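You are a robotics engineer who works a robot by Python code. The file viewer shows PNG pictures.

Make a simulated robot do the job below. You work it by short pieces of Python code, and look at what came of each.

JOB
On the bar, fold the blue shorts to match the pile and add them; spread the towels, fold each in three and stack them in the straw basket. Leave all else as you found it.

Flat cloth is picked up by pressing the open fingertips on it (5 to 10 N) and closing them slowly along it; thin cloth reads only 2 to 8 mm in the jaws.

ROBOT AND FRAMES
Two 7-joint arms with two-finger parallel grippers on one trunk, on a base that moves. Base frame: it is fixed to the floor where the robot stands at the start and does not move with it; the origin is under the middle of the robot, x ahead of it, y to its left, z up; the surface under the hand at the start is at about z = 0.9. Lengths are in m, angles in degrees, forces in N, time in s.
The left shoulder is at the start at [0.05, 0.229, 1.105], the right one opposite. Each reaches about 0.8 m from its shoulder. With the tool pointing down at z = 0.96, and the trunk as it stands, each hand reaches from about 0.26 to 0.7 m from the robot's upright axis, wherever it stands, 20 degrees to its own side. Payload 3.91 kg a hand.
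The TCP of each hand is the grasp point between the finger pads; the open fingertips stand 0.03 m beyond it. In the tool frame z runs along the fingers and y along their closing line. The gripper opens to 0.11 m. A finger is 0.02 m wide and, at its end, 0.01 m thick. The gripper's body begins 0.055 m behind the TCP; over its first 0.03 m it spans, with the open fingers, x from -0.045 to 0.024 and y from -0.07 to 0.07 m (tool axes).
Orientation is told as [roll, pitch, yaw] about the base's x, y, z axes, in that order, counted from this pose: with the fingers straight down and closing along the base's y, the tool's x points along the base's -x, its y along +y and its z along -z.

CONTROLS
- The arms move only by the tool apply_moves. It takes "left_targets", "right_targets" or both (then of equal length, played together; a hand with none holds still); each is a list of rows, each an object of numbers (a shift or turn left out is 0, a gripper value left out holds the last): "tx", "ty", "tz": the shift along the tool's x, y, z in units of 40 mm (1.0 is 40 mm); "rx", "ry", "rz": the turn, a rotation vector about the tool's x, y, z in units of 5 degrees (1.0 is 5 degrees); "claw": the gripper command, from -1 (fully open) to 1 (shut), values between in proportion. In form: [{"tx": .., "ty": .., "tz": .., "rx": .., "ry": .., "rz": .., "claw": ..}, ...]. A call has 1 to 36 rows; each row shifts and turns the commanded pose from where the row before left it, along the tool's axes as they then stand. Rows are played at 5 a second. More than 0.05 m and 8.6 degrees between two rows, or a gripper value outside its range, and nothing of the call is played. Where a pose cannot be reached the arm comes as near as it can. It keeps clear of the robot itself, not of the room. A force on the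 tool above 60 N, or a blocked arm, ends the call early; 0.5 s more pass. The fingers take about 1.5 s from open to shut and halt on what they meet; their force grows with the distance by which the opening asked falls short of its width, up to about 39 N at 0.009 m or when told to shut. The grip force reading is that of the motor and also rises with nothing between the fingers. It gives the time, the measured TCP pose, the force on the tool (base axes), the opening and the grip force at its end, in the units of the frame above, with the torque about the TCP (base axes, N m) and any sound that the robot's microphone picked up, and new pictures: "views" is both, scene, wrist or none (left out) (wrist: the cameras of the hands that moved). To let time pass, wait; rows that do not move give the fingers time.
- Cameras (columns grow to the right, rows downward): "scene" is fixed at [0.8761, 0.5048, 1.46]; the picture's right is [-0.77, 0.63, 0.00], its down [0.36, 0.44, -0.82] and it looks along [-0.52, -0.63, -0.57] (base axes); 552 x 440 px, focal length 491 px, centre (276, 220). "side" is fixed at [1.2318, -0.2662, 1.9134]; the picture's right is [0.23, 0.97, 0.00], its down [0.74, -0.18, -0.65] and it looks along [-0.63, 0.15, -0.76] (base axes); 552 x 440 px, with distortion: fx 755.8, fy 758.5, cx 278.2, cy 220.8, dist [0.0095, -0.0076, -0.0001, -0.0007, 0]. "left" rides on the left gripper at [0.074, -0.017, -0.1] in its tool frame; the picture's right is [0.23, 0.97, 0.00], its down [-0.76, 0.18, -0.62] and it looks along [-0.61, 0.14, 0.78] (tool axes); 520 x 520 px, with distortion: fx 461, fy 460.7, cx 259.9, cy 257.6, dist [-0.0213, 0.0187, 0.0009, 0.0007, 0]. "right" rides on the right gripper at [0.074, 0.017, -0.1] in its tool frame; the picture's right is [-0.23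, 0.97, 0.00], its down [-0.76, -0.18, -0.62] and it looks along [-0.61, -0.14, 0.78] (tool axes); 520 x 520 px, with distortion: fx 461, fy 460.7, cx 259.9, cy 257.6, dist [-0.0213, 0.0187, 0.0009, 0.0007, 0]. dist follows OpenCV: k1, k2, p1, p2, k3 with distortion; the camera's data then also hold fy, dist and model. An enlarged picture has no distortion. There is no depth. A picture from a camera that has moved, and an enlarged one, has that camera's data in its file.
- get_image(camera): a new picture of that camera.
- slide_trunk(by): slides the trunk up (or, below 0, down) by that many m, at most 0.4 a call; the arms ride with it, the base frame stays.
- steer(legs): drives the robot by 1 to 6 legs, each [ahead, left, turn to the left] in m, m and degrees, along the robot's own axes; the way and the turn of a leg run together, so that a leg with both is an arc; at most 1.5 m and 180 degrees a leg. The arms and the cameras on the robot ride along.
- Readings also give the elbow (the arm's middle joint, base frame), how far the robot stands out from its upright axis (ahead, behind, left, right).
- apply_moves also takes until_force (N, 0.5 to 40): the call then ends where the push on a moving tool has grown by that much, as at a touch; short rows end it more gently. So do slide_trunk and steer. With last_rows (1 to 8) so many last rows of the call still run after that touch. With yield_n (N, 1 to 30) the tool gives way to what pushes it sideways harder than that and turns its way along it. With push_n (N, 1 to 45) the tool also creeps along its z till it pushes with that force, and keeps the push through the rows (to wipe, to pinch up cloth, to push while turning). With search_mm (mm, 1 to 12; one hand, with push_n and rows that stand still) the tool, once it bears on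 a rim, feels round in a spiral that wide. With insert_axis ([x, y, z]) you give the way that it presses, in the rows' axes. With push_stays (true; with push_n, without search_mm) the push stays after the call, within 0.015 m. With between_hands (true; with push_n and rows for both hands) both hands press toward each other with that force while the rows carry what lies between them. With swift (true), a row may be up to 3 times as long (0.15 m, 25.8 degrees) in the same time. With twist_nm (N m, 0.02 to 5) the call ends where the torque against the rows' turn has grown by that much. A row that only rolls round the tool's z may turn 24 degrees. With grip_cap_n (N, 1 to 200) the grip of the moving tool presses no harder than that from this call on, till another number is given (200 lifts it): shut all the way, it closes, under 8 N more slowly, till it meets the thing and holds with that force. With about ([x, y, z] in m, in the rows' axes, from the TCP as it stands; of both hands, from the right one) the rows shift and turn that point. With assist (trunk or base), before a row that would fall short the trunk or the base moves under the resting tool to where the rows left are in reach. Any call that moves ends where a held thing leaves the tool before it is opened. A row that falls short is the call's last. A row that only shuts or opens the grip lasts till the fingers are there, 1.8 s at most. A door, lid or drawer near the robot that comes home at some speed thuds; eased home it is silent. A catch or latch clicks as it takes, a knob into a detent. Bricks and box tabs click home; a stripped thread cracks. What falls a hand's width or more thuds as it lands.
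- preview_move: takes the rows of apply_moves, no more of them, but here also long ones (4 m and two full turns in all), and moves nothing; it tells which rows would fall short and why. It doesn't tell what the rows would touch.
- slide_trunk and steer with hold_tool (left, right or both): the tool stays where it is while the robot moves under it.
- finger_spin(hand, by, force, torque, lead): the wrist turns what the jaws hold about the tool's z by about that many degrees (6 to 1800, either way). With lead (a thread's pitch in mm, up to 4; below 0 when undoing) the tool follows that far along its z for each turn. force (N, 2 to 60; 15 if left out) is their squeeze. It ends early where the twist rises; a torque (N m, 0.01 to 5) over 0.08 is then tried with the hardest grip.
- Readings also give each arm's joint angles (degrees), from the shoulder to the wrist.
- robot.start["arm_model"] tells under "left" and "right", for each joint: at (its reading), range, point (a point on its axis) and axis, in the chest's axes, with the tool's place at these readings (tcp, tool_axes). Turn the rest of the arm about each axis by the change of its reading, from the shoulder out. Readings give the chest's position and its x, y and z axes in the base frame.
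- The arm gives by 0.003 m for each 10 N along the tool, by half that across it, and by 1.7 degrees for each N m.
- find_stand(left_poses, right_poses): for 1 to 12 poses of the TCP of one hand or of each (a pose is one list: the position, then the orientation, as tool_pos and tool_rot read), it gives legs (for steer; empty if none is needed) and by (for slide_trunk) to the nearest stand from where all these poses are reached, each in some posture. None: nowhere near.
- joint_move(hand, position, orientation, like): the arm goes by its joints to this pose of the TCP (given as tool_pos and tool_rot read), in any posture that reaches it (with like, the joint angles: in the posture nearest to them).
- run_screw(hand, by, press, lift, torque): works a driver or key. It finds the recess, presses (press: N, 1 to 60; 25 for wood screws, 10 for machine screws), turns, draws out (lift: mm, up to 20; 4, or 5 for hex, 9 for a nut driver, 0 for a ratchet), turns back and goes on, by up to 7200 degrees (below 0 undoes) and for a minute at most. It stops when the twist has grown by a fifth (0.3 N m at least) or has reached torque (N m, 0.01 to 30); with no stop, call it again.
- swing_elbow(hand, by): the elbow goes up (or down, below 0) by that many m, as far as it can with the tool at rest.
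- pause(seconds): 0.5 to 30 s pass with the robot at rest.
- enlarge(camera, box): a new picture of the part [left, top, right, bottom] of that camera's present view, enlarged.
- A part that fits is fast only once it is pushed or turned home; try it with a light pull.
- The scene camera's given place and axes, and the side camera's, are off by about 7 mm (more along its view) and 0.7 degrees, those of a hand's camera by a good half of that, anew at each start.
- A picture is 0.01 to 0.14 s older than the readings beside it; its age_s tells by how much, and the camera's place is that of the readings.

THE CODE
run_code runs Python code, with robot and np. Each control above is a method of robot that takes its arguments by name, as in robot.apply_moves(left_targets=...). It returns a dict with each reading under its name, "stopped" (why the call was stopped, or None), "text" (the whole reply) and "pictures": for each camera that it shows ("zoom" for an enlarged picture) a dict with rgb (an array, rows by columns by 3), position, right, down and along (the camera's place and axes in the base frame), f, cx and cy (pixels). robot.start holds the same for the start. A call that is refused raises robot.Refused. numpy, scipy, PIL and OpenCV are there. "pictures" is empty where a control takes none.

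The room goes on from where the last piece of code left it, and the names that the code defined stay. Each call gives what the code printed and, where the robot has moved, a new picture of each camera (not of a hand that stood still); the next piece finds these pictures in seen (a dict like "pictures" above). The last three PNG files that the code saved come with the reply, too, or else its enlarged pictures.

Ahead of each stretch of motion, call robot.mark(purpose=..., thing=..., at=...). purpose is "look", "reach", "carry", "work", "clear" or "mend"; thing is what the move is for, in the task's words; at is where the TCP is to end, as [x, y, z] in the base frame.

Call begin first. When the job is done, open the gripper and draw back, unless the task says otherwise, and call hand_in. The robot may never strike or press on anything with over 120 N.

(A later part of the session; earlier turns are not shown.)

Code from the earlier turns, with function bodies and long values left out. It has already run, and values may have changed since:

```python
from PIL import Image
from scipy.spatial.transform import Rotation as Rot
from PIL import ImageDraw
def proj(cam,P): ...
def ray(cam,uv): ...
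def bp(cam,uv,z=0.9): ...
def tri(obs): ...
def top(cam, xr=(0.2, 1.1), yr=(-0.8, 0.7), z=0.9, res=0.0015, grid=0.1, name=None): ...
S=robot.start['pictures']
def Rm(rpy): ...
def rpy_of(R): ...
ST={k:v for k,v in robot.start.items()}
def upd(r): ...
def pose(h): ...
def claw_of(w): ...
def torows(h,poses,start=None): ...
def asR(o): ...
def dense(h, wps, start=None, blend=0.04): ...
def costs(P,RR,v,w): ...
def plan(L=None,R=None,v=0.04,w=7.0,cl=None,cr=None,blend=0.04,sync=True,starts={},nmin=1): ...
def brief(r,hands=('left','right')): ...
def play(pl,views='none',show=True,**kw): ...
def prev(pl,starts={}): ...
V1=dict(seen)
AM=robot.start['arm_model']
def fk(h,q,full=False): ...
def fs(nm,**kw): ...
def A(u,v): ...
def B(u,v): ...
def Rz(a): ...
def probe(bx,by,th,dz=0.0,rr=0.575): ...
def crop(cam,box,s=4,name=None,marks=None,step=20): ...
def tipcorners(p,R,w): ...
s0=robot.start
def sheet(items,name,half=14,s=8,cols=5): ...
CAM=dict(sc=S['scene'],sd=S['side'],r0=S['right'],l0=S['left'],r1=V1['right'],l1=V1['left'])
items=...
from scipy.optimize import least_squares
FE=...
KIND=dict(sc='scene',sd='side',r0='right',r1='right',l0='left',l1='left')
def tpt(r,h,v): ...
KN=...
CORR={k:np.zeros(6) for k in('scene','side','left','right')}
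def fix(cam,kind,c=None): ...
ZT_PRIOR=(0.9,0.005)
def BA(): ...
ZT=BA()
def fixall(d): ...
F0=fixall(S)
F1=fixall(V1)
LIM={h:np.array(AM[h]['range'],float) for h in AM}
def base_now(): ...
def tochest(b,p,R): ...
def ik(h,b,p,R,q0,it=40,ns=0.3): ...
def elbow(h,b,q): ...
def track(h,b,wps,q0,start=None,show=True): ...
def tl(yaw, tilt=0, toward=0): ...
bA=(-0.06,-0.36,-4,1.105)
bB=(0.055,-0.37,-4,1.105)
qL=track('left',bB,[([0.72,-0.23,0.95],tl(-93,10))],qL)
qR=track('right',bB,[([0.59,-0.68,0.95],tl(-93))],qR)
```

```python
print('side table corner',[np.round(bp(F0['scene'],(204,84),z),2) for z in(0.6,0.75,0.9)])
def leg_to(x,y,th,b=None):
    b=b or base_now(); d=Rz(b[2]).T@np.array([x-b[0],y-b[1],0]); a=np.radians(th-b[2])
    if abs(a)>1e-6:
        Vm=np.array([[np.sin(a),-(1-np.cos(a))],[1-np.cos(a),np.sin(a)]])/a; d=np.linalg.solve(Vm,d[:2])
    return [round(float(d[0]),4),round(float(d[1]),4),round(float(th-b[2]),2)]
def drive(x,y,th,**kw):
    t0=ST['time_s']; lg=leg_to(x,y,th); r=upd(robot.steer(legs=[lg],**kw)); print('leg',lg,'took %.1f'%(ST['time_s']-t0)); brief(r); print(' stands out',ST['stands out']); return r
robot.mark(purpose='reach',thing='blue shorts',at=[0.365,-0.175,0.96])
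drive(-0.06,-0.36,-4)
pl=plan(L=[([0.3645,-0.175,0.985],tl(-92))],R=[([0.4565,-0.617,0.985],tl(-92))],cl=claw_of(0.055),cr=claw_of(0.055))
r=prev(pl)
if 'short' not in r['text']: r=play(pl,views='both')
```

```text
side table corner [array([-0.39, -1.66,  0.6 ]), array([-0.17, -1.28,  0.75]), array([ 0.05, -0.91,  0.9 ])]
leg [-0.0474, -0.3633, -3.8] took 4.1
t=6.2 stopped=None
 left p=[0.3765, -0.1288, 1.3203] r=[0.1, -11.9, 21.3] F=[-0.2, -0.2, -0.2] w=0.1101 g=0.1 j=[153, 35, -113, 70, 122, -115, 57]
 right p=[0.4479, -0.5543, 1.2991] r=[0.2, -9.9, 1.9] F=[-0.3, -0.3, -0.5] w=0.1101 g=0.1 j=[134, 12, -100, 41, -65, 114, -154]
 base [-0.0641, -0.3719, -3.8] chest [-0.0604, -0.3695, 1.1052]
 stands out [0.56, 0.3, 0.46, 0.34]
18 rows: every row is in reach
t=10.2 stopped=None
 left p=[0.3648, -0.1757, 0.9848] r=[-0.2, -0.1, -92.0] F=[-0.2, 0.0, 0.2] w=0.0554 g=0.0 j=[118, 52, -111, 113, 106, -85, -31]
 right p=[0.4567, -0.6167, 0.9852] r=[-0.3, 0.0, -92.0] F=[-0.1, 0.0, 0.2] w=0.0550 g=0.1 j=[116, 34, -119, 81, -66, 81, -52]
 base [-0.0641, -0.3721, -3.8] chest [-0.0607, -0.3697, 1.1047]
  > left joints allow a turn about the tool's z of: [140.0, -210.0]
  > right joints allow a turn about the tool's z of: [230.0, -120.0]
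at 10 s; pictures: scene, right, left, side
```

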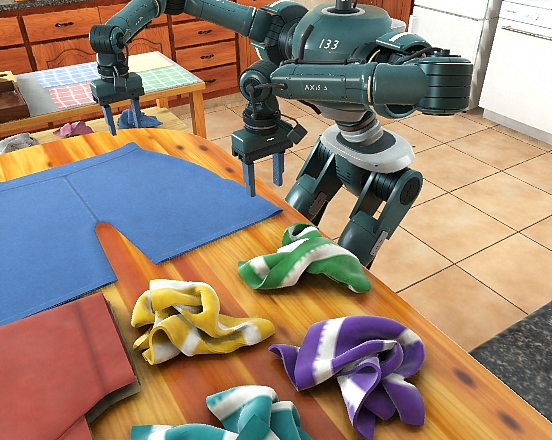

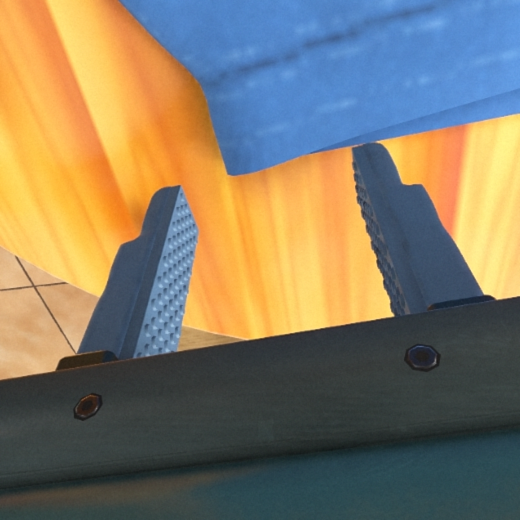

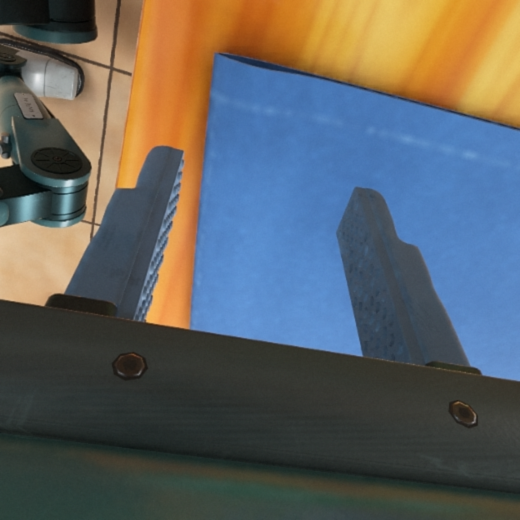

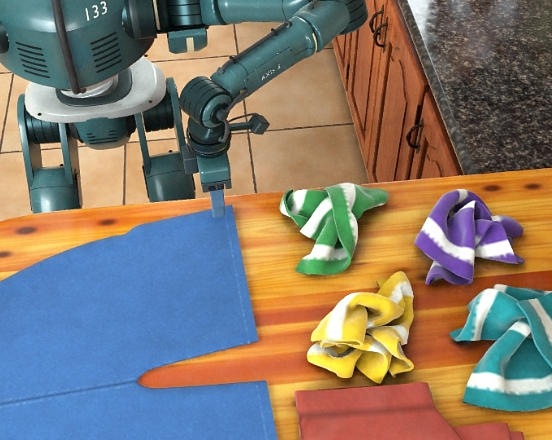

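```python
V2=dict(seen); F=fixall(V2)
print('hem corner',bp(F['left'],(215,53),0.908),'edge',bp(F['left'],(191,325),0.908))
print('waist corner',bp(F['right'],(229,175),0.907),'edge',bp(F['right'],(203,88),0.907))
b=base_now()
for nm,p,zs in[('knee front',(89,190),(0.35,0.42,0.5)),('knee axis',(57,162),(0.35,0.42,0.5)),('toe',(85,80),(0.0,0.04))]:
    for z in zs: print(nm,z,np.round(Rz(b[2]).T@(bp(F['left'],p,z)-[b[0],b[1],0]),3))
def land(h,z=ZT+0.005):
    p,R=pose(h); p=p.copy(); p[2]=z+0.03; return tipcorners(p,R,ST[h+'_grip_width'])
crop(F['left'],(0,0,520,400),s=2,marks=proj(F['left'],land('left'))[0],name='z1.png',step=50)
crop(F['right'],(0,0,520,400),s=2,marks=proj(F['right'],land('right'))[0],name='z2.png',step=50)
```

```text
hem corner [ 0.34018608 -0.14868151  0.908     ] edge [ 0.34664132 -0.29463445  0.908     ]
waist corner [ 0.43376683 -0.63076674  0.907     ] edge [ 0.43546715 -0.59188351  0.907     ]
knee front 0.35 [ 0.201 -0.195  0.35 ]
knee front 0.42 [ 0.219 -0.148  0.42 ]
knee front 0.5 [ 0.24  -0.094  0.5  ]
knee axis 0.35 [ 0.144 -0.151  0.35 ]
knee axis 0.42 [ 0.167 -0.109  0.42 ]
knee axis 0.5 [ 0.194 -0.06   0.5  ]
toe 0.0 [ 0.089 -0.132  0.   ]
toe 0.04 [ 0.1   -0.116  0.04 ]
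at 10 s; pictures: z1.png, z2.png
```

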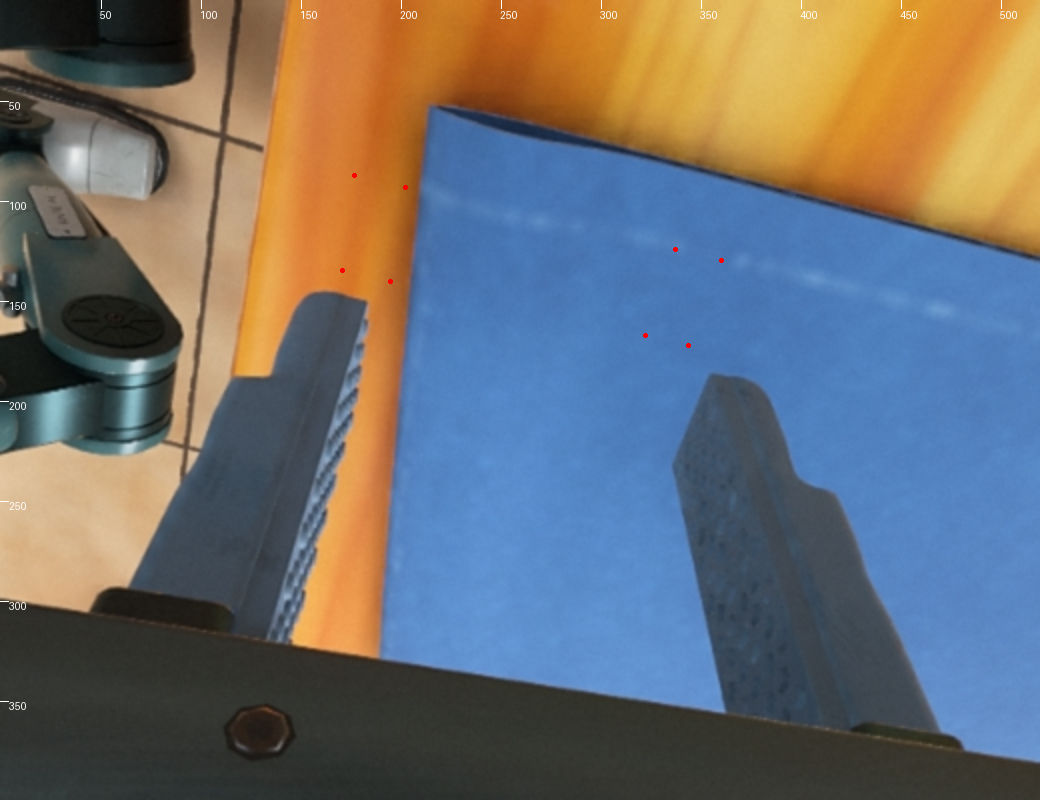

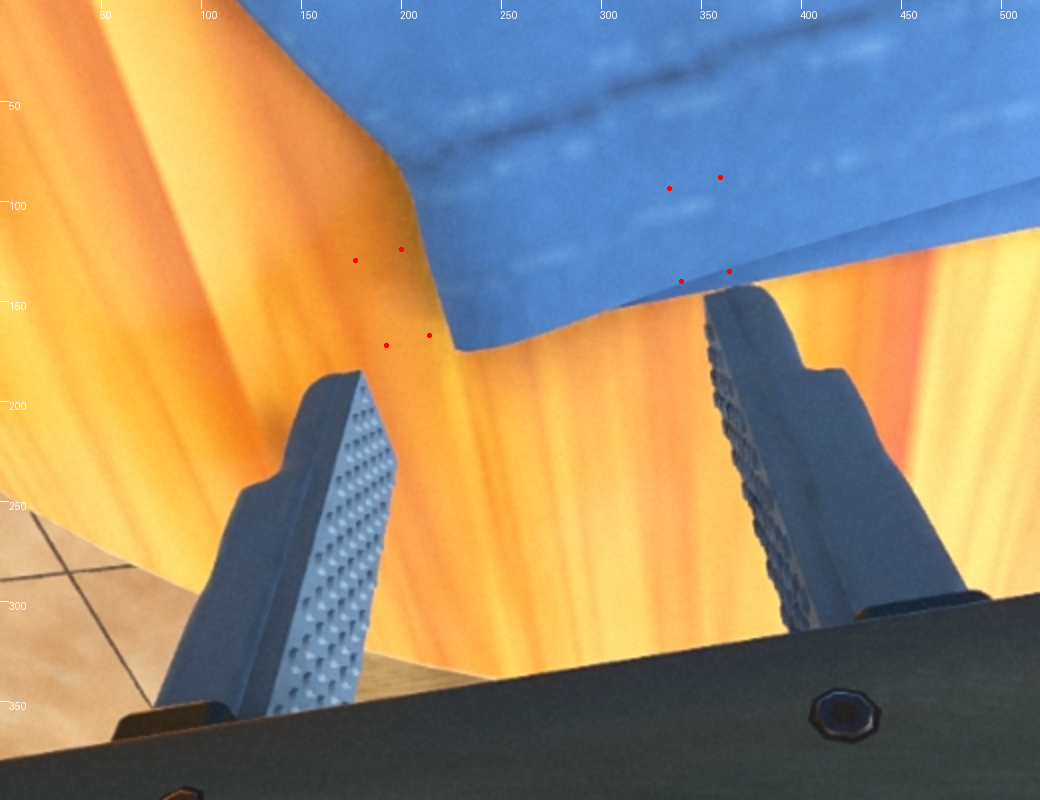

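```python
pl=plan(L=[([0.3645,-0.177,0.943],tl(-92))],R=[([0.458,-0.606,0.943],tl(-92))],v=0.02)
r=play(pl,show=False)
def still(hs,n,claws=None):
    return {h+'_targets':[({'tx':0.0} if claws is None else {'claw':float(claws[i])}) for i in range(n)] for h in hs}
r=upd(robot.apply_moves(**still(('left','right'),7),push_n=7,views='wrist')); brief(r)
```

```text
t=12.9 stopped=None
 left p=[0.3645, -0.1762, 0.936] r=[0.8, -0.1, -92.2] F=[-0.6, 1.3, 6.7] w=0.0550 g=0.0 j=[113, 53, -115, 115, 100, -79, -29]
 right p=[0.4577, -0.6055, 0.9363] r=[0.9, 0.1, -92.0] F=[-1.3, -1.5, 7.0] w=0.0550 g=0.0 j=[112, 33, -121, 83, -69, 74, -49]
 base [-0.0642, -0.3721, -3.8] chest [-0.0615, -0.3695, 1.1059]
  > left joints allow a turn about the tool's z of: [140.0, -210.0]
  > right joints allow a turn about the tool's z of: [230.0, -120.0]
at 13 s; pictures: scene, right, left, side
```

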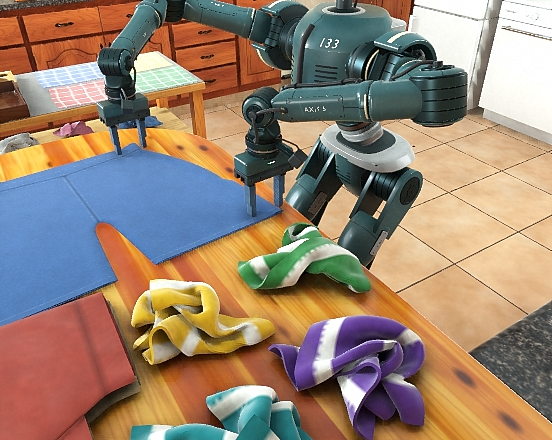

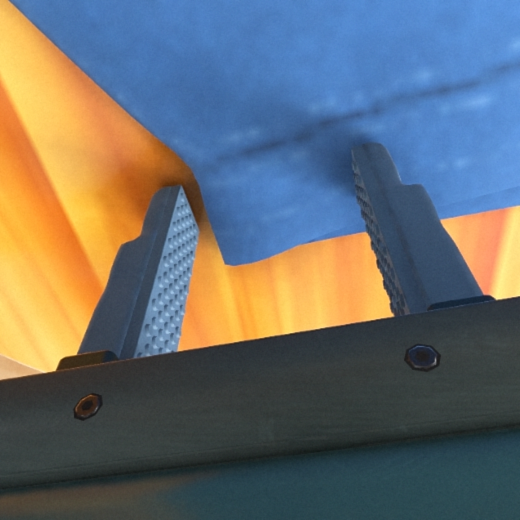

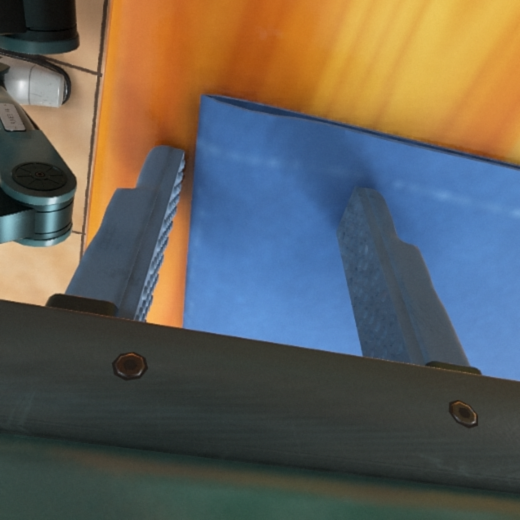

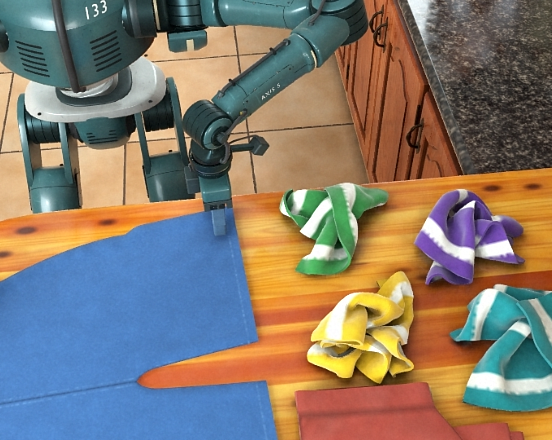

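```python
def pinch(hs,w0,n=8,push=7,views='wrist'):
    cs=list(np.linspace(claw_of(w0),1,n+1)[1:])+[1,1]
    r=upd(robot.apply_moves(**still(hs,len(cs),cs),push_n=push,views=views)); brief(r,hs); return r
r=pinch(('left','right'),0.055)
```

```text
t=21.3 stopped=None
 left p=[0.3647, -0.1763, 0.9385] r=[0.3, 0.1, -92.1] F=[0.3, 0.8, 7.1] w=0.0099 g=36.4 j=[113, 52, -114, 115, 100, -79, -30]
 right p=[0.4583, -0.6051, 0.9369] r=[0.6, -0.1, -91.9] F=[1.0, 0.4, 6.4] w=0.0080 g=7.5 j=[112, 33, -121, 83, -69, 74, -50]
 base [-0.0642, -0.3721, -3.8] chest [-0.0613, -0.3694, 1.1059]
  > left joints allow a turn about the tool's z of: [140.0, -210.0]
  > right joints allow a turn about the tool's z of: [230.0, -120.0]
at 21 s; pictures: scene, right, left, side
```

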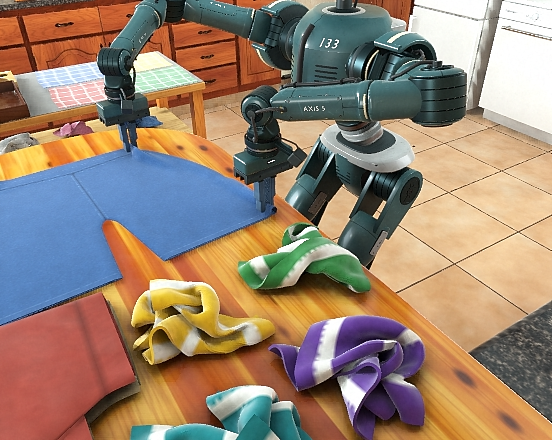

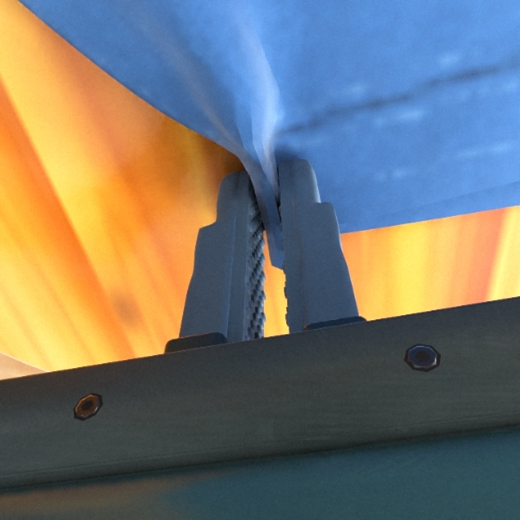

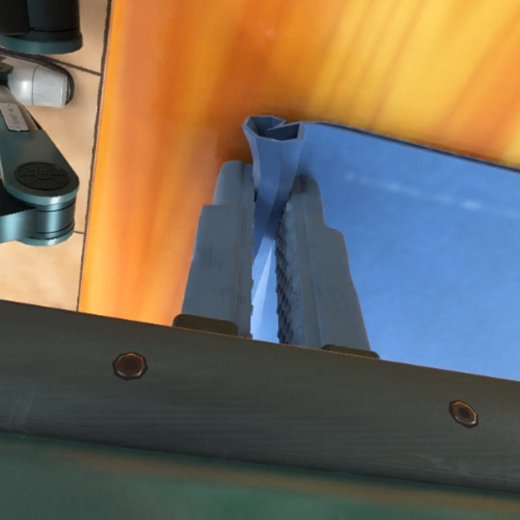

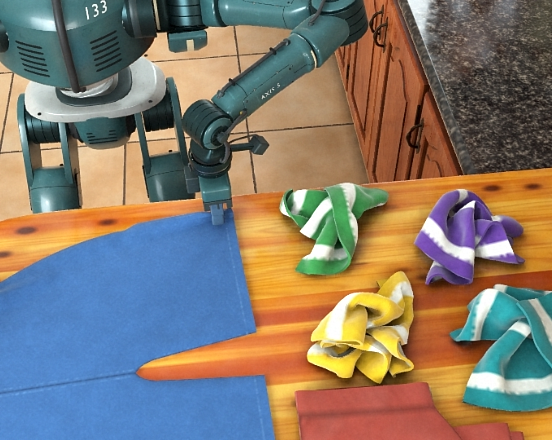

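```python
robot.mark(purpose='work',thing='blue shorts',at=[0.225,-0.222,1.10])
pl=plan(L=[([0.355,-0.18,0.99],tl(-92)),([0.225,-0.222,1.10],tl(-92))],R=[([0.45,-0.608,0.975],tl(-92)),([0.285,-0.642,1.01],tl(-92))],v=0.022,cl=1,cr=1)
r=prev(pl)
if 'short' not in r['text']: r=play(pl,views='both'); print(ST['stands out'])
```

```text
12 rows: every row is in reach
t=24.2 stopped=None
 left p=[0.2256, -0.2218, 1.097] r=[0.0, -0.2, -91.8] F=[0.6, -0.7, -0.7] w=0.0090 g=31.6 j=[136, 51, -98, 130, 130, -93, -10]
 right p=[0.2852, -0.6422, 1.0074] r=[-0.5, -0.1, -92.3] F=[0.4, 0.8, -0.5] w=0.0042 g=38.4 j=[134, 59, -122, 122, -68, 85, -35]
 base [-0.0641, -0.3721, -3.8] chest [-0.0604, -0.3695, 1.1055]
  > left joints allow a turn about the tool's z of: [170.0, -200.0]
  > right joints allow a turn about the tool's z of: [210.0, -140.0]
[0.42, 0.3, 0.52, 0.56]
at 24 s; pictures: scene, right, left, side
```

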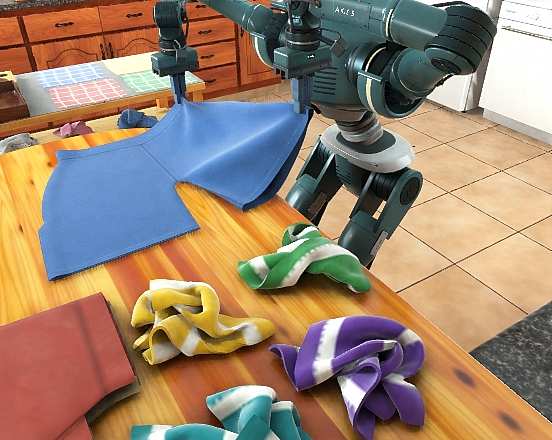

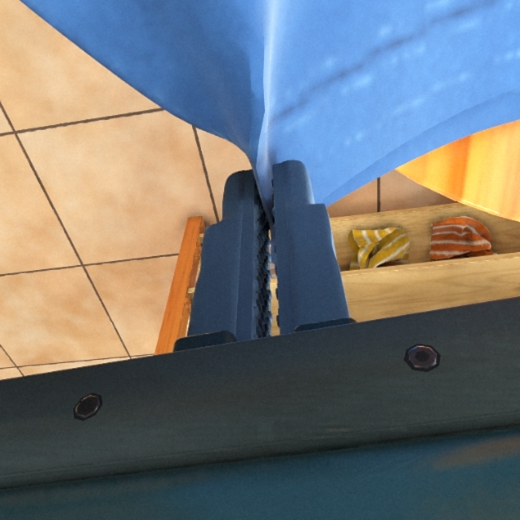

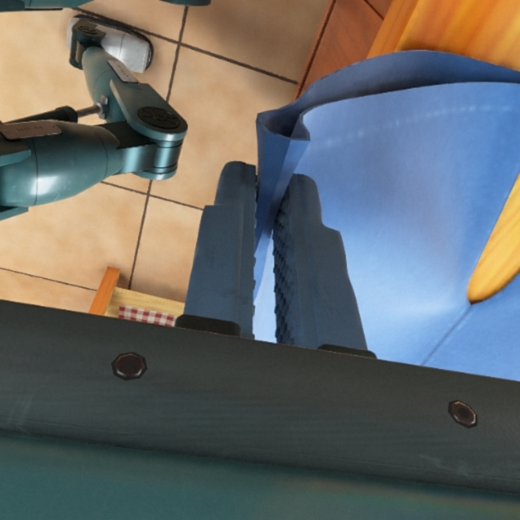

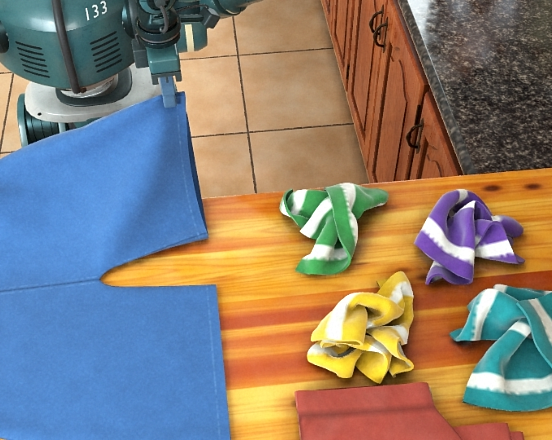

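```python
F=fixall(seen); V3=dict(seen)
top(F['scene'],xr=(0.2,0.9),yr=(-0.8,0.1),res=0.001,name='t_scene.png',z=ZT+0.005,grid=0.05)
top(F['side'],xr=(0.2,0.9),yr=(-0.8,0.1),res=0.001,name='t_side.png',z=ZT+0.005,grid=0.05)
print('crotch',tri([(F['scene'],(176,181)),(F['side'],(101,280)),(F['left'],(471,302))]))
print('near inner hem',tri([(F['scene'],(244,211)),(F['side'],(207,238))]))
for p in [(297,95),(335,0)]:
    print([np.round(bp(F['left'],p,z),3) for z in(0,0.1)])
```

```text
crotch (array([ 0.44941166, -0.38684476,  0.90614894]), [0.0019698975636166585, 0.0025105504504338415, 0.0019569079931386624])
near inner hem (array([ 0.39926514, -0.19964857,  0.90072355]), [0.000582831340248081, 0.000582831340248229])
[array([ 0.387, -0.533,  0.   ]), array([ 0.372, -0.501,  0.1  ])]
[array([ 0.418, -0.302,  0.   ]), array([ 0.401, -0.289,  0.1  ])]
at 24 s; pictures: t_scene.png, t_side.png
```

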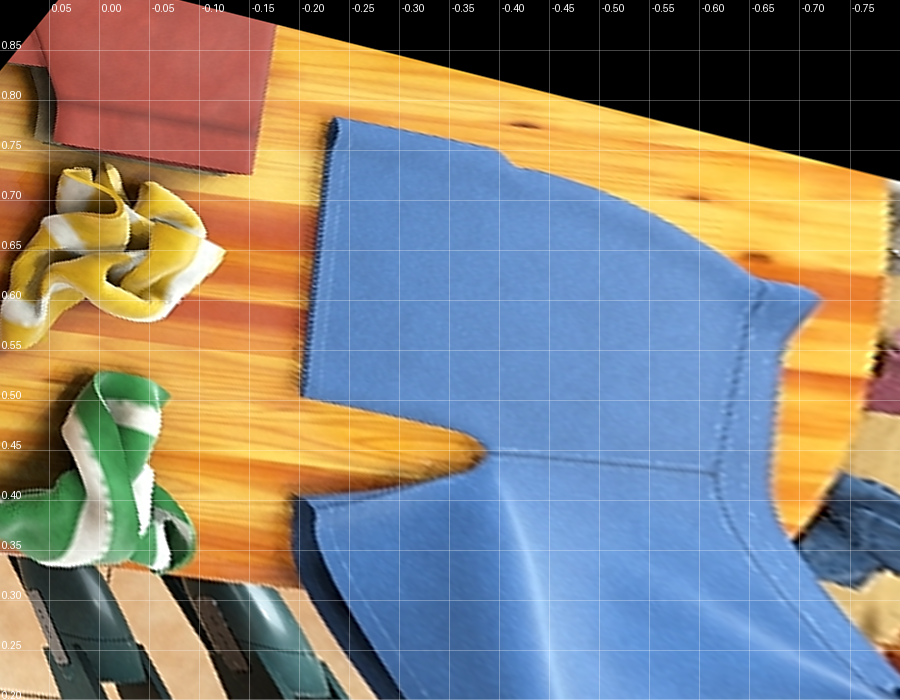

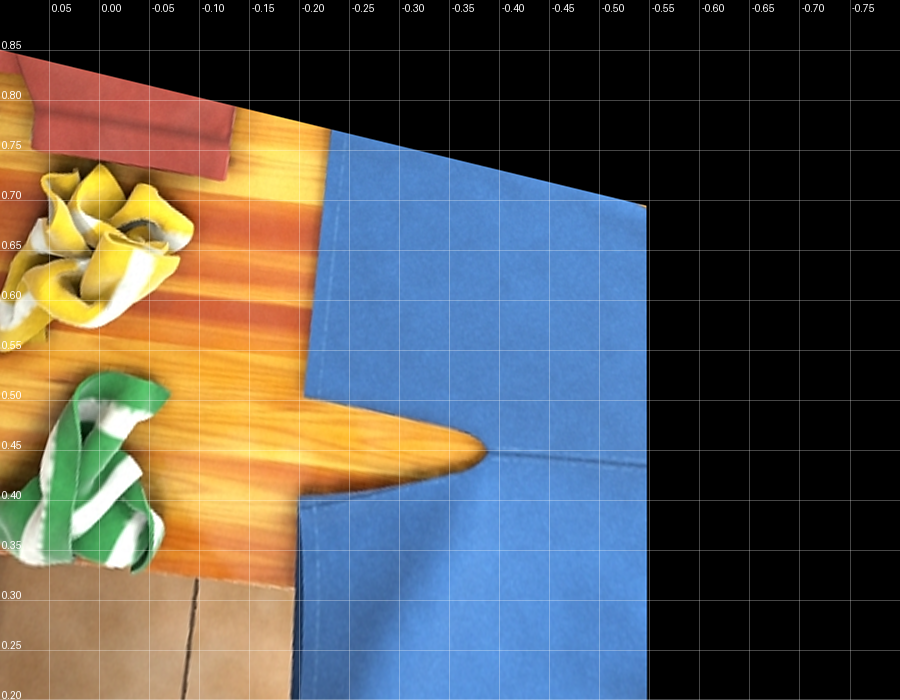

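```python
robot.mark(purpose='work',thing='blue shorts',at=[0.728,-0.255,0.95])
pl=plan(L=[([0.30,-0.223,1.15],tl(-93)),([0.40,-0.226,1.185],tl(-94))],R=[([0.32,-0.644,1.04],tl(-93)),([0.367,-0.647,1.062],tl(-94))],v=0.03,cl=1,cr=1)
r=play(pl,show=False)
r=drive(0.056,-0.383,-3.8)
```

```text
leg [0.1207, -0.0029, 0.0] took 1.6
t=28.0 stopped=None
 left p=[0.5173, -0.2373, 1.1842] r=[-0.3, 0.2, -94.0] F=[-0.1, -1.0, -0.7] w=0.0086 g=31.8 j=[130, 33, -100, 82, 122, -107, -39]
 right p=[0.4835, -0.6579, 1.0614] r=[-0.1, 0.2, -93.7] F=[0.1, 0.8, -0.2] w=0.0042 g=38.4 j=[132, 48, -119, 100, -63, 89, -45]
 base [0.0557, -0.381, -3.8] chest [0.0563, -0.3805, 1.1062]
 stands out [0.51, 0.3, 0.45, 0.52]
at 28 s; pictures: scene, right, left, side
```

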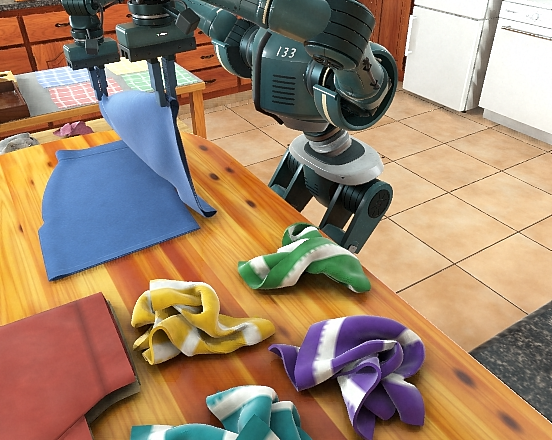

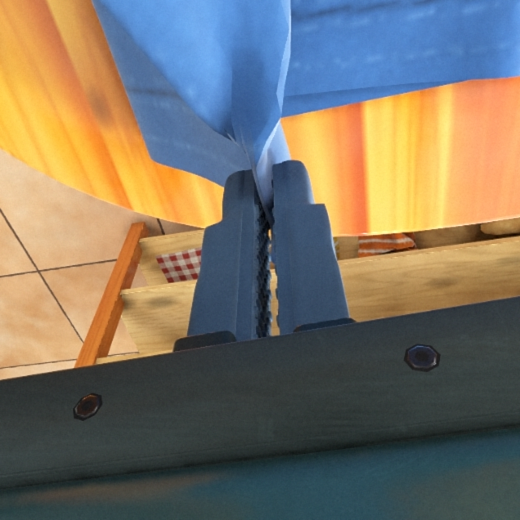

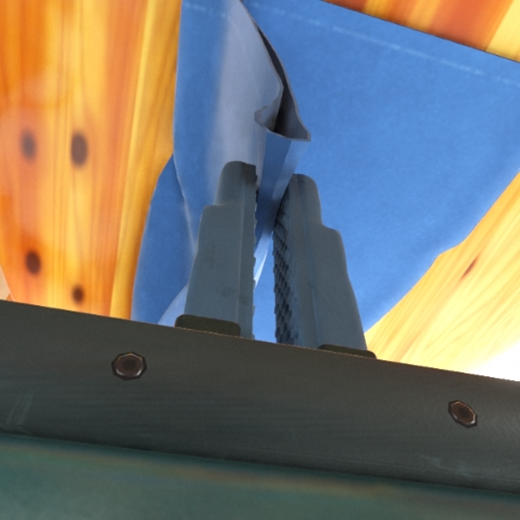

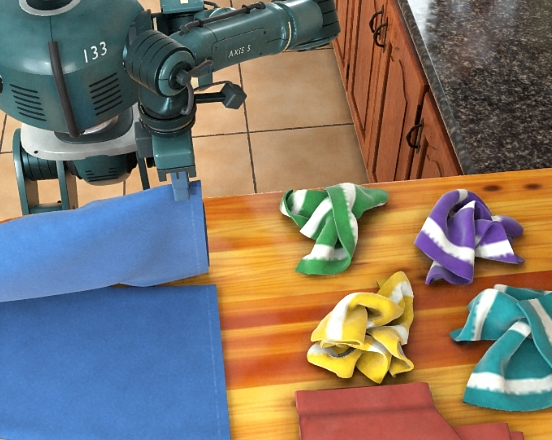

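```python
pl=plan(L=[([0.63,-0.246,1.115],tl(-95,3)),([0.705,-0.253,1.025],tl(-95,9)),([0.722,-0.255,0.968],tl(-95,10))],
        R=[([0.53,-0.662,1.03],tl(-95)),([0.56,-0.665,0.99],tl(-95)),([0.57,-0.666,0.962],tl(-95))],v=0.025,cl=1,cr=1)
r=prev(pl)
if 'short' not in r['text']: r=play(pl,views='both')
```

```text
14 rows: every row is in reach
t=33.1 stopped=None
 left p=[0.722, -0.2558, 0.968] r=[9.8, 1.0, -94.8] F=[-0.6, -0.5, 0.0] w=0.0090 g=32.0 j=[101, 15, -106, 45, 101, -80, -62]
 right p=[0.57, -0.6667, 0.9625] r=[0.1, -0.1, -95.0] F=[0.0, 1.0, -0.1] w=0.0042 g=38.8 j=[116, 39, -122, 83, -68, 78, -53]
 base [0.0576, -0.3806, -3.8] chest [0.0564, -0.3804, 1.106]
  > left joints allow a turn about the tool's z of: [110.0, -240.0]
  > right joints allow a turn about the tool's z of: [230.0, -120.0]
at 33 s; pictures: scene, right, left, side
```

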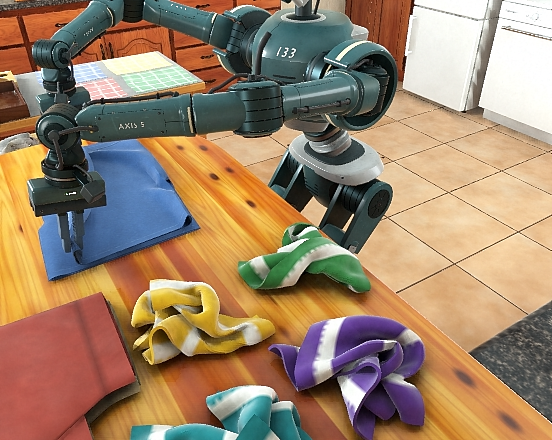

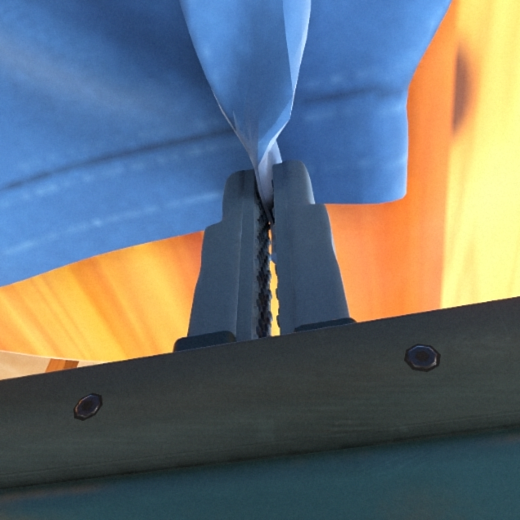

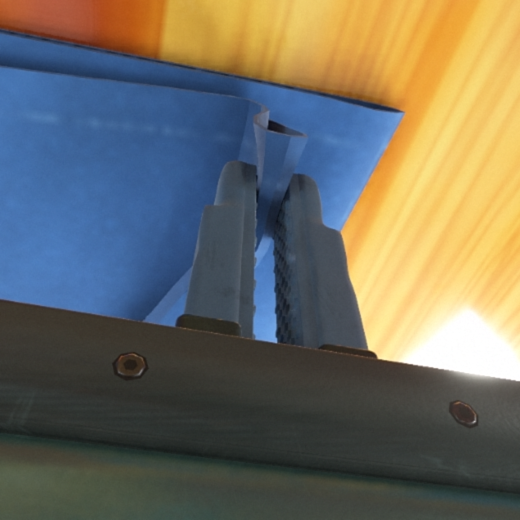

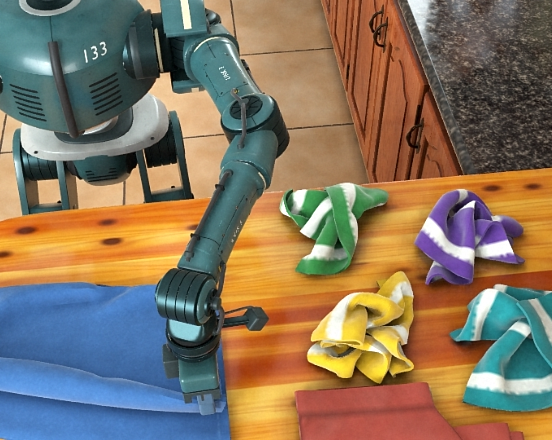

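```python
pl=plan(L=[([0.724,-0.250,0.950],tl(-95,11))],R=[([0.570,-0.662,0.950],tl(-95))],v=0.012,cl=1,cr=1)
p2=plan(L=[([0.732,-0.251,0.950],tl(-95,13))],R=[([0.578,-0.663,0.950],tl(-95))],cl=claw_of(0.035),cr=claw_of(0.035),nmin=3,starts={h:pl[h][-1][:2] for h in pl})
p3=plan(L=[([0.790,-0.256,0.953],tl(-95,27)),([0.797,-0.256,1.0],tl(-95,30))],R=[([0.640,-0.668,0.952],tl(-95)),([0.655,-0.669,1.0],tl(-95))],v=0.015,blend=0.015,starts={h:p2[h][-1][:2] for h in pl})
def cat(*ps): return {h:sum([p[h] for p in ps],[]) for h in ps[0]}
def ends(p): return {h:p[h][-1][:2] for h in p}
pl=cat(pl,p2,p3)
r=prev(pl)
if 'short' not in r['text']: r=play(pl,views='both')
```

```text
14 rows: every row is in reach
t=36.4 stopped=None
 left p=[0.797, -0.2556, 1.001] r=[30.0, 2.4, -94.5] F=[-0.5, 0.1, -0.4] w=0.0349 g=0.0 j=[102, 11, -109, 37, 95, -63, -64]
 right p=[0.6552, -0.6684, 0.9996] r=[0.0, 0.0, -94.9] F=[-0.2, 0.1, -0.2] w=0.0352 g=0.0 j=[109, 23, -117, 48, -64, 88, -68]
 base [0.0576, -0.3806, -3.8] chest [0.0569, -0.3805, 1.1053]
  > left joints allow a turn about the tool's z of: [100.0, -230.0]
  > right joints allow a turn about the tool's z of: [240.0, -100.0]
at 36 s; pictures: scene, right, left, side
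```

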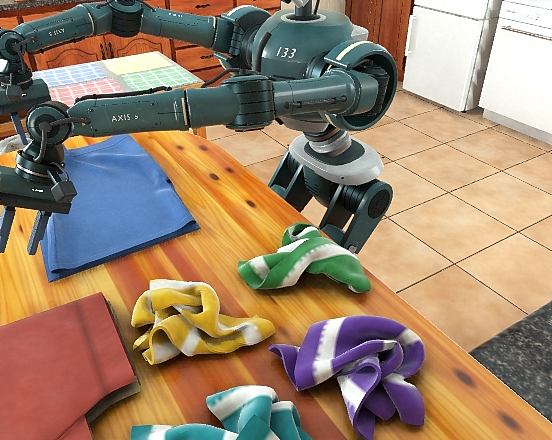

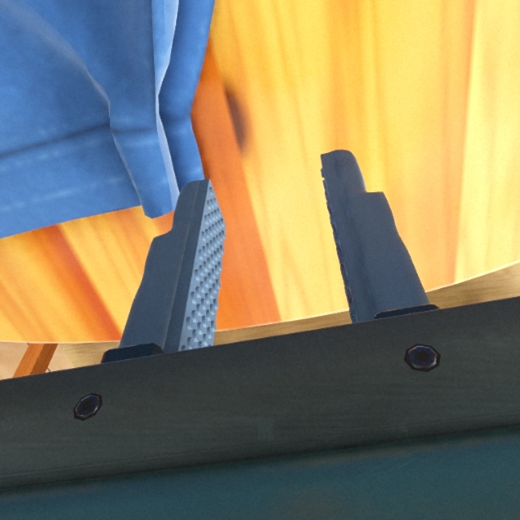

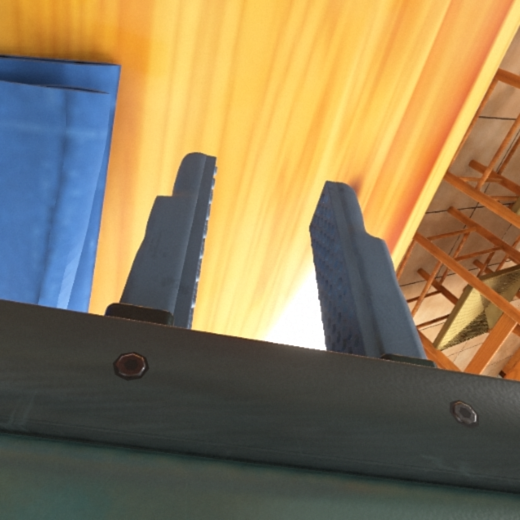

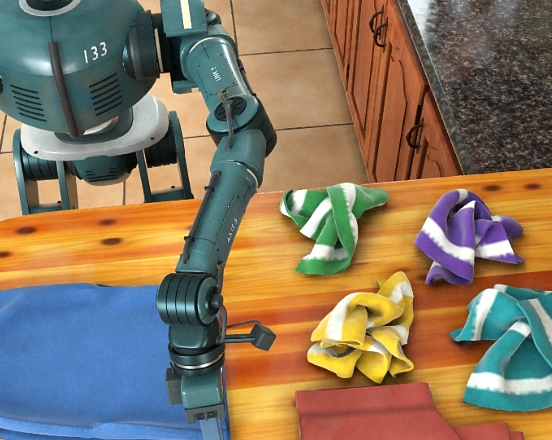

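```python
def zoom(cam,box,name=None,scale=2):
    a=robot.enlarge(camera=cam,box=[int(v) for v in box]); Z=a['pictures']['zoom']
    if name: Image.fromarray(Z['rgb']).resize((Z['rgb'].shape[1]*scale,Z['rgb'].shape[0]*scale),Image.LANCZOS).save(name)
    return fix(Z,cam)
F=fixall(seen)
Zs=zoom('scene',(20,125,220,285),'z1.png')
Zd=zoom('side',(0,260,240,440),'z2.png')
top(Zs,xr=(0.3,0.85),yr=(-0.8,-0.1),res=0.0007,name='t_scene.png',z=ZT+0.012,grid=0.05)
```

```text
at 36 s; pictures: z1.png, z2.png, t_scene.png
```

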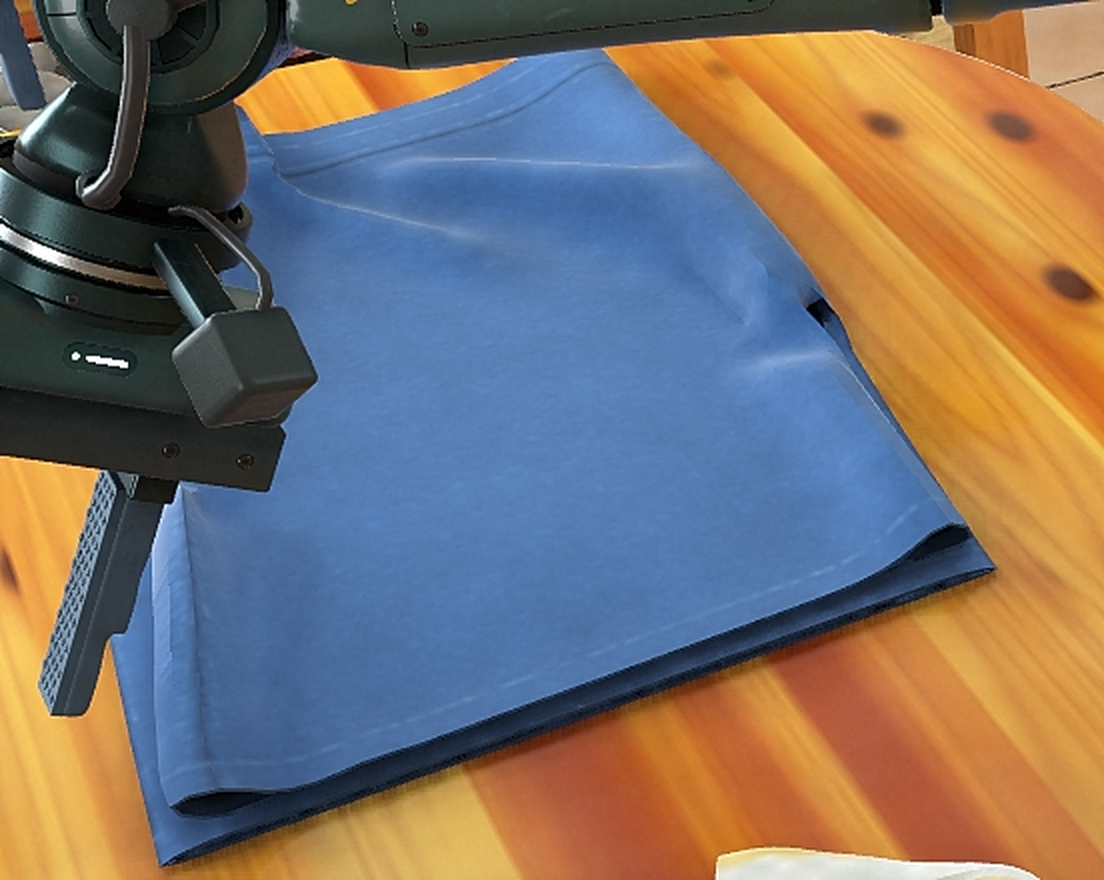

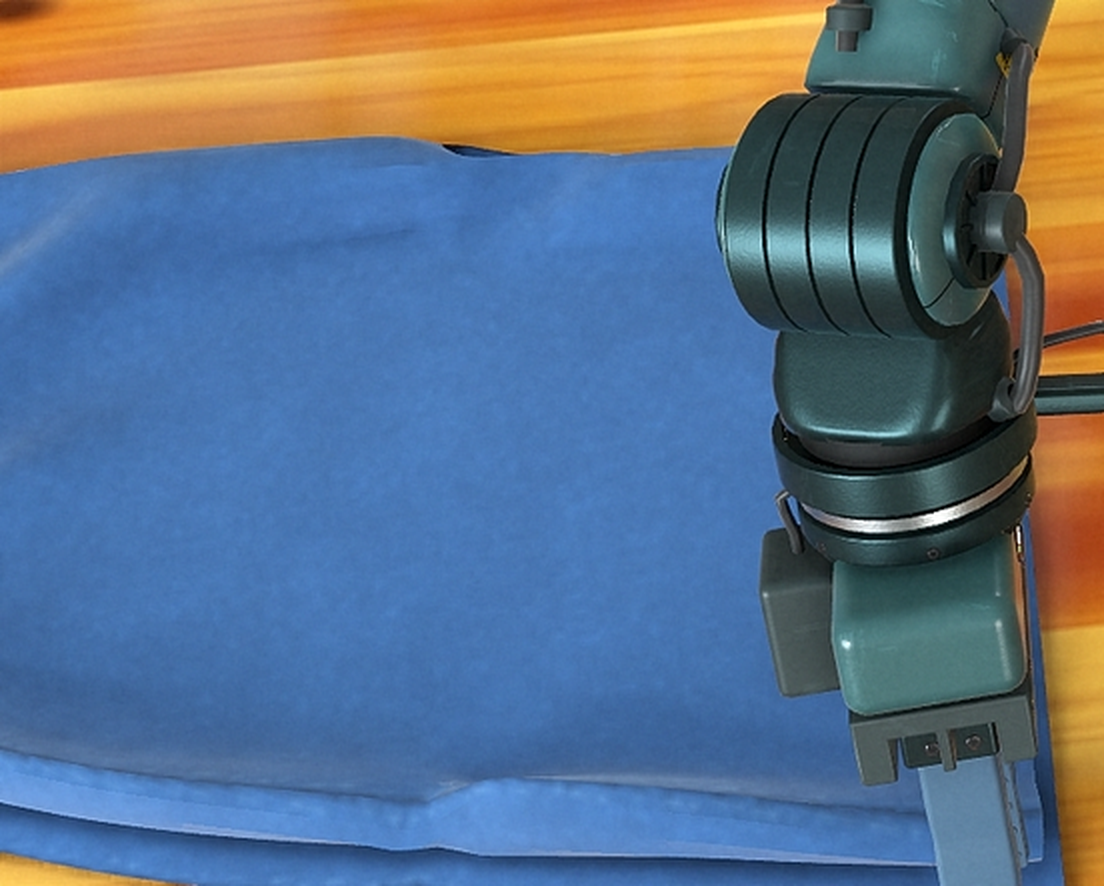

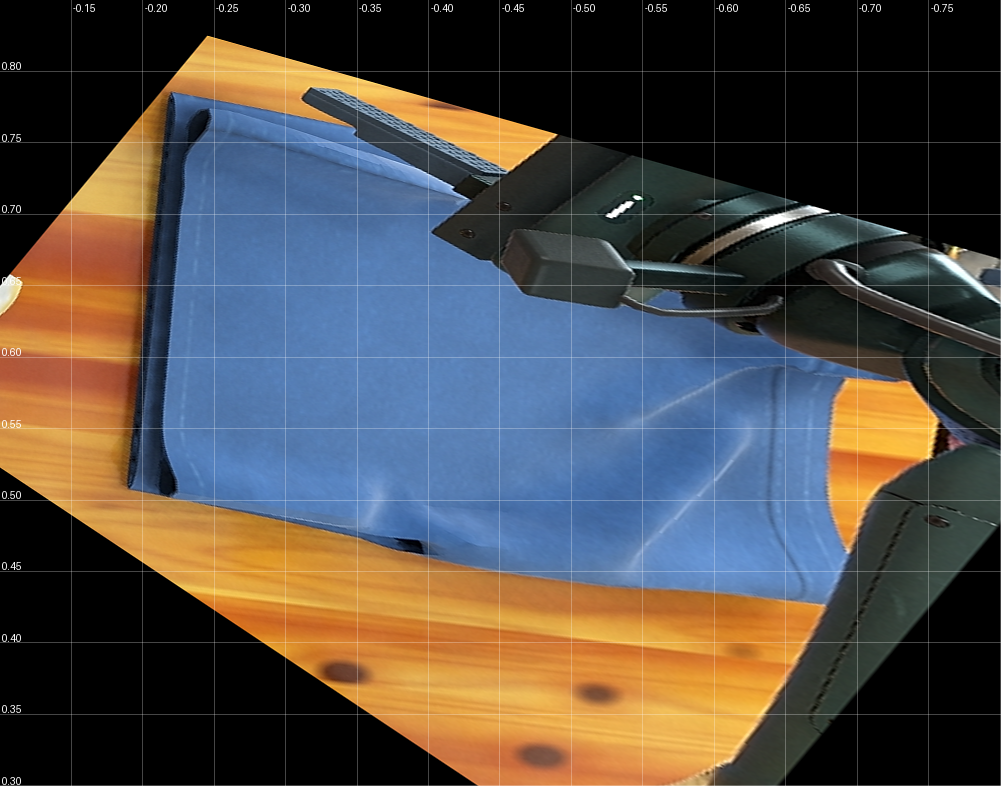

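```python
print('top waist corner',bp(F['right'],(150,217),0.925), 'waist edge',[np.round(bp(F['right'],p,0.915),3) for p in[(0,238),(70,222),(130,208)]])
print('bottom outer edge',[np.round(bp(F['right'],p,0.908),3) for p in[(203,178),(192,120)]])
def tl2(yaw,*tilts):
    R=Rm([0,0,yaw])
    for t,tw in tilts: R=Rot.from_rotvec(Rz(tw)@np.array([0,-1.,0])*np.radians(t)).as_matrix()@R
    return R
bC=(0.05,-0.39,-43,1.105)
qL=track('left',bC,[([0.575,-0.665,1.0],tl2(-185,(7,85))),([0.575,-0.665,0.935],tl2(-185,(7,85))),([0.58,-0.60,1.12],tl2(-185)),([0.585,-0.53,1.17],tl2(-185))],ST['left_joint angles'])
qR=track('right',bC,[([0.45,-0.655,1.0],tl2(-5,(7,85),(8,-5))),([0.45,-0.655,0.935],tl2(-5,(7,85),(8,-5))),([0.455,-0.59,1.12],tl2(-5,(8,-5))),([0.46,-0.52,1.17],tl2(-5,(8,-5)))],ST['right_joint angles'])
bD=(0.075,-0.17,-43,1.105)
qL=track('left',bD,[([0.625,-0.16,0.96],tl2(-185,(15,-95))),([0.71,-0.41,0.94],tl2(-185,(7,85)))],qL)
qR=track('right',bD,[([0.495,-0.15,0.96],tl2(-5,(15,-95),(15,-5))),([0.49,-0.39,0.94],tl2(-5,(7,85)))],qR)
```

```text
top waist corner [ 0.59110079 -0.68850227  0.925     ] waist edge [array([ 0.508, -0.681,  0.915]), array([ 0.547, -0.684,  0.915]), array([ 0.579, -0.686,  0.915])]
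bottom outer edge [array([ 0.617, -0.685,  0.908]), array([ 0.623, -0.658,  0.908])]
  left [ 0.575 -0.665  1.   ] [ -7.   0. 175.] q [ 105   19 -102   59  104  -98 -103] err 0.000 0.0 elbow [ 0.51 -0.39  1.18]
  left [ 0.575 -0.665  0.935] [ -7.   0. 175.] q [  99   20 -104   62  101  -92 -102] err 0.000 0.0 elbow [ 0.52 -0.39  1.15]
  left [ 0.58 -0.6   1.12] [  0.   0. 175.] q [ 119   32 -101   70  112 -103 -103] err 0.000 0.0 elbow [ 0.52 -0.32  1.24]
  left [ 0.585 -0.53   1.17 ] [  0.   0. 175.] q [ 128   40 -104   76  116 -108 -106] err 0.000 0.0 elbow [ 0.51 -0.26  1.26]
  right [ 0.45  -0.655  1.   ] [ 7. -8. -5.] q [ 103    4  -92   76  -76   81 -147] err 0.000 0.0 elbow [ 0.15 -0.8   1.17]
  right [ 0.45  -0.655  0.935] [ 7. -8. -5.] q [  96    5  -96   78  -81   76 -146] err 0.000 0.0 elbow [ 0.15 -0.81  1.14]
  right [ 0.455 -0.59   1.12 ] [ 0. -8. -5.] q [ 117   -8  -87   64  -70   94 -143] err 0.000 0.0 elbow [ 0.17 -0.73  1.25]
  right [ 0.46 -0.52  1.17] [ 0. -8. -5.] q [ 125  -20  -85   51  -64   98 -143] err 0.000 0.0 elbow [ 0.18 -0.66  1.27]
  left [ 0.625 -0.16   0.96 ] [ 15.   0. 175.] q [ 112   86 -106  113  100  -82 -116] err 0.000 0.0 elbow [0.51 0.16 1.11]
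  left [ 0.71 -0.41  0.94] [ -7.   0. 175.] q [  96   18 -103   36   99  -94 -125] err 0.000 0.0 elbow [ 0.54 -0.18  1.13]
  right [ 0.495 -0.15   0.96 ] [-15. -15.  -5.] q [  95  -21  -85   80 -105   93 -101] err 0.107 17.9 elbow [ 0.25 -0.47  1.13]
  right [ 0.49 -0.39  0.94] [ 7.  0. -5.] q [  93   -6  -90   65  -81   87 -146] err 0.090 16.7 elbow [ 0.22 -0.54  1.12]
at 36 s; pictures: none, as the robot has not moved
```

```python
bC=(0.046,-0.50,-20,1.105)
RL=tl2(-183,(7,87)); RR_=tl2(-3,(7,87),(8,-3))
qL=track('left',bC,[([0.572,-0.665,1.0],RL),([0.572,-0.665,0.935],RL),([0.575,-0.63,1.17],tl2(-185))],ST['left_joint angles'])
qR=track('right',bC,[([0.447,-0.655,1.0],RR_),([0.447,-0.655,0.935],RR_),([0.45,-0.62,1.17],tl2(-5,(8,-5)))],ST['right_joint angles'])
robot.mark(purpose='reach',thing='blue shorts',at=[0.572,-0.665,0.94])
r=drive(*bC[:3])
pl=plan(L=[([0.572,-0.665,1.0],RL)],R=[([0.44,-0.70,1.02],tl2(-20,(5,87),(8,-3))),([0.443,-0.655,1.0],RR_)],cl=claw_of(0.055),cr=claw_of(0.055))
r=prev(pl)
```

```text
left [ 0.572 -0.665  1.   ] [ -7.   0. 177.] q [ 104    2  -99   54  104  -98 -113] err 0.000 0.0 elbow [ 0.45 -0.41  1.18]
  left [ 0.572 -0.665  0.935] [ -7.   0. 177.] q [  98    3 -102   57  101  -91 -111] err 0.000 0.0 elbow [ 0.46 -0.41  1.15]
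  left [ 0.575 -0.63   1.17 ] [  0.   0. 175.] q [ 120    5  -97   45  115 -108 -123] err 0.000 0.0 elbow [ 0.43 -0.39  1.26]
  right [ 0.447 -0.655  1.   ] [ 7. -8. -3.] q [ 108   22  -96  102  -77   78 -119] err 0.000 0.0 elbow [ 0.24 -0.92  1.19]
  right [ 0.447 -0.655  0.935] [ 7. -8. -3.] q [ 102   22 -100  104  -85   72 -117] err 0.000 0.0 elbow [ 0.25 -0.92  1.16]
  right [ 0.45 -0.62  1.17] [ 0. -8. -5.] q [ 126    9  -90   80  -62   97 -122] err 0.000 0.0 elbow [ 0.24 -0.84  1.29]
leg [0.0133, -0.1196, -16.2] took 2.0
t=38.4 stopped=None
 left p=[0.7921, -0.5735, 1.0006] r=[30.0, 2.4, -110.0] F=[-0.5, 0.1, -0.2] w=0.0349 g=0.1 j=[102, 12, -109, 37, 95, -63, -64]
 right p=[0.5454, -0.9342, 0.9997] r=[0.0, 0.0, -110.4] F=[-0.2, 0.1, -0.1] w=0.0352 g=0.1 j=[109, 23, -117, 48, -64, 88, -68]
 base [0.041, -0.5012, -19.2] chest [0.0454, -0.4972, 1.1053]
 stands out [0.77, 0.3, 0.34, 0.4]
17 rows: every row is in reach
at 38 s; pictures: scene, right, left, side
```

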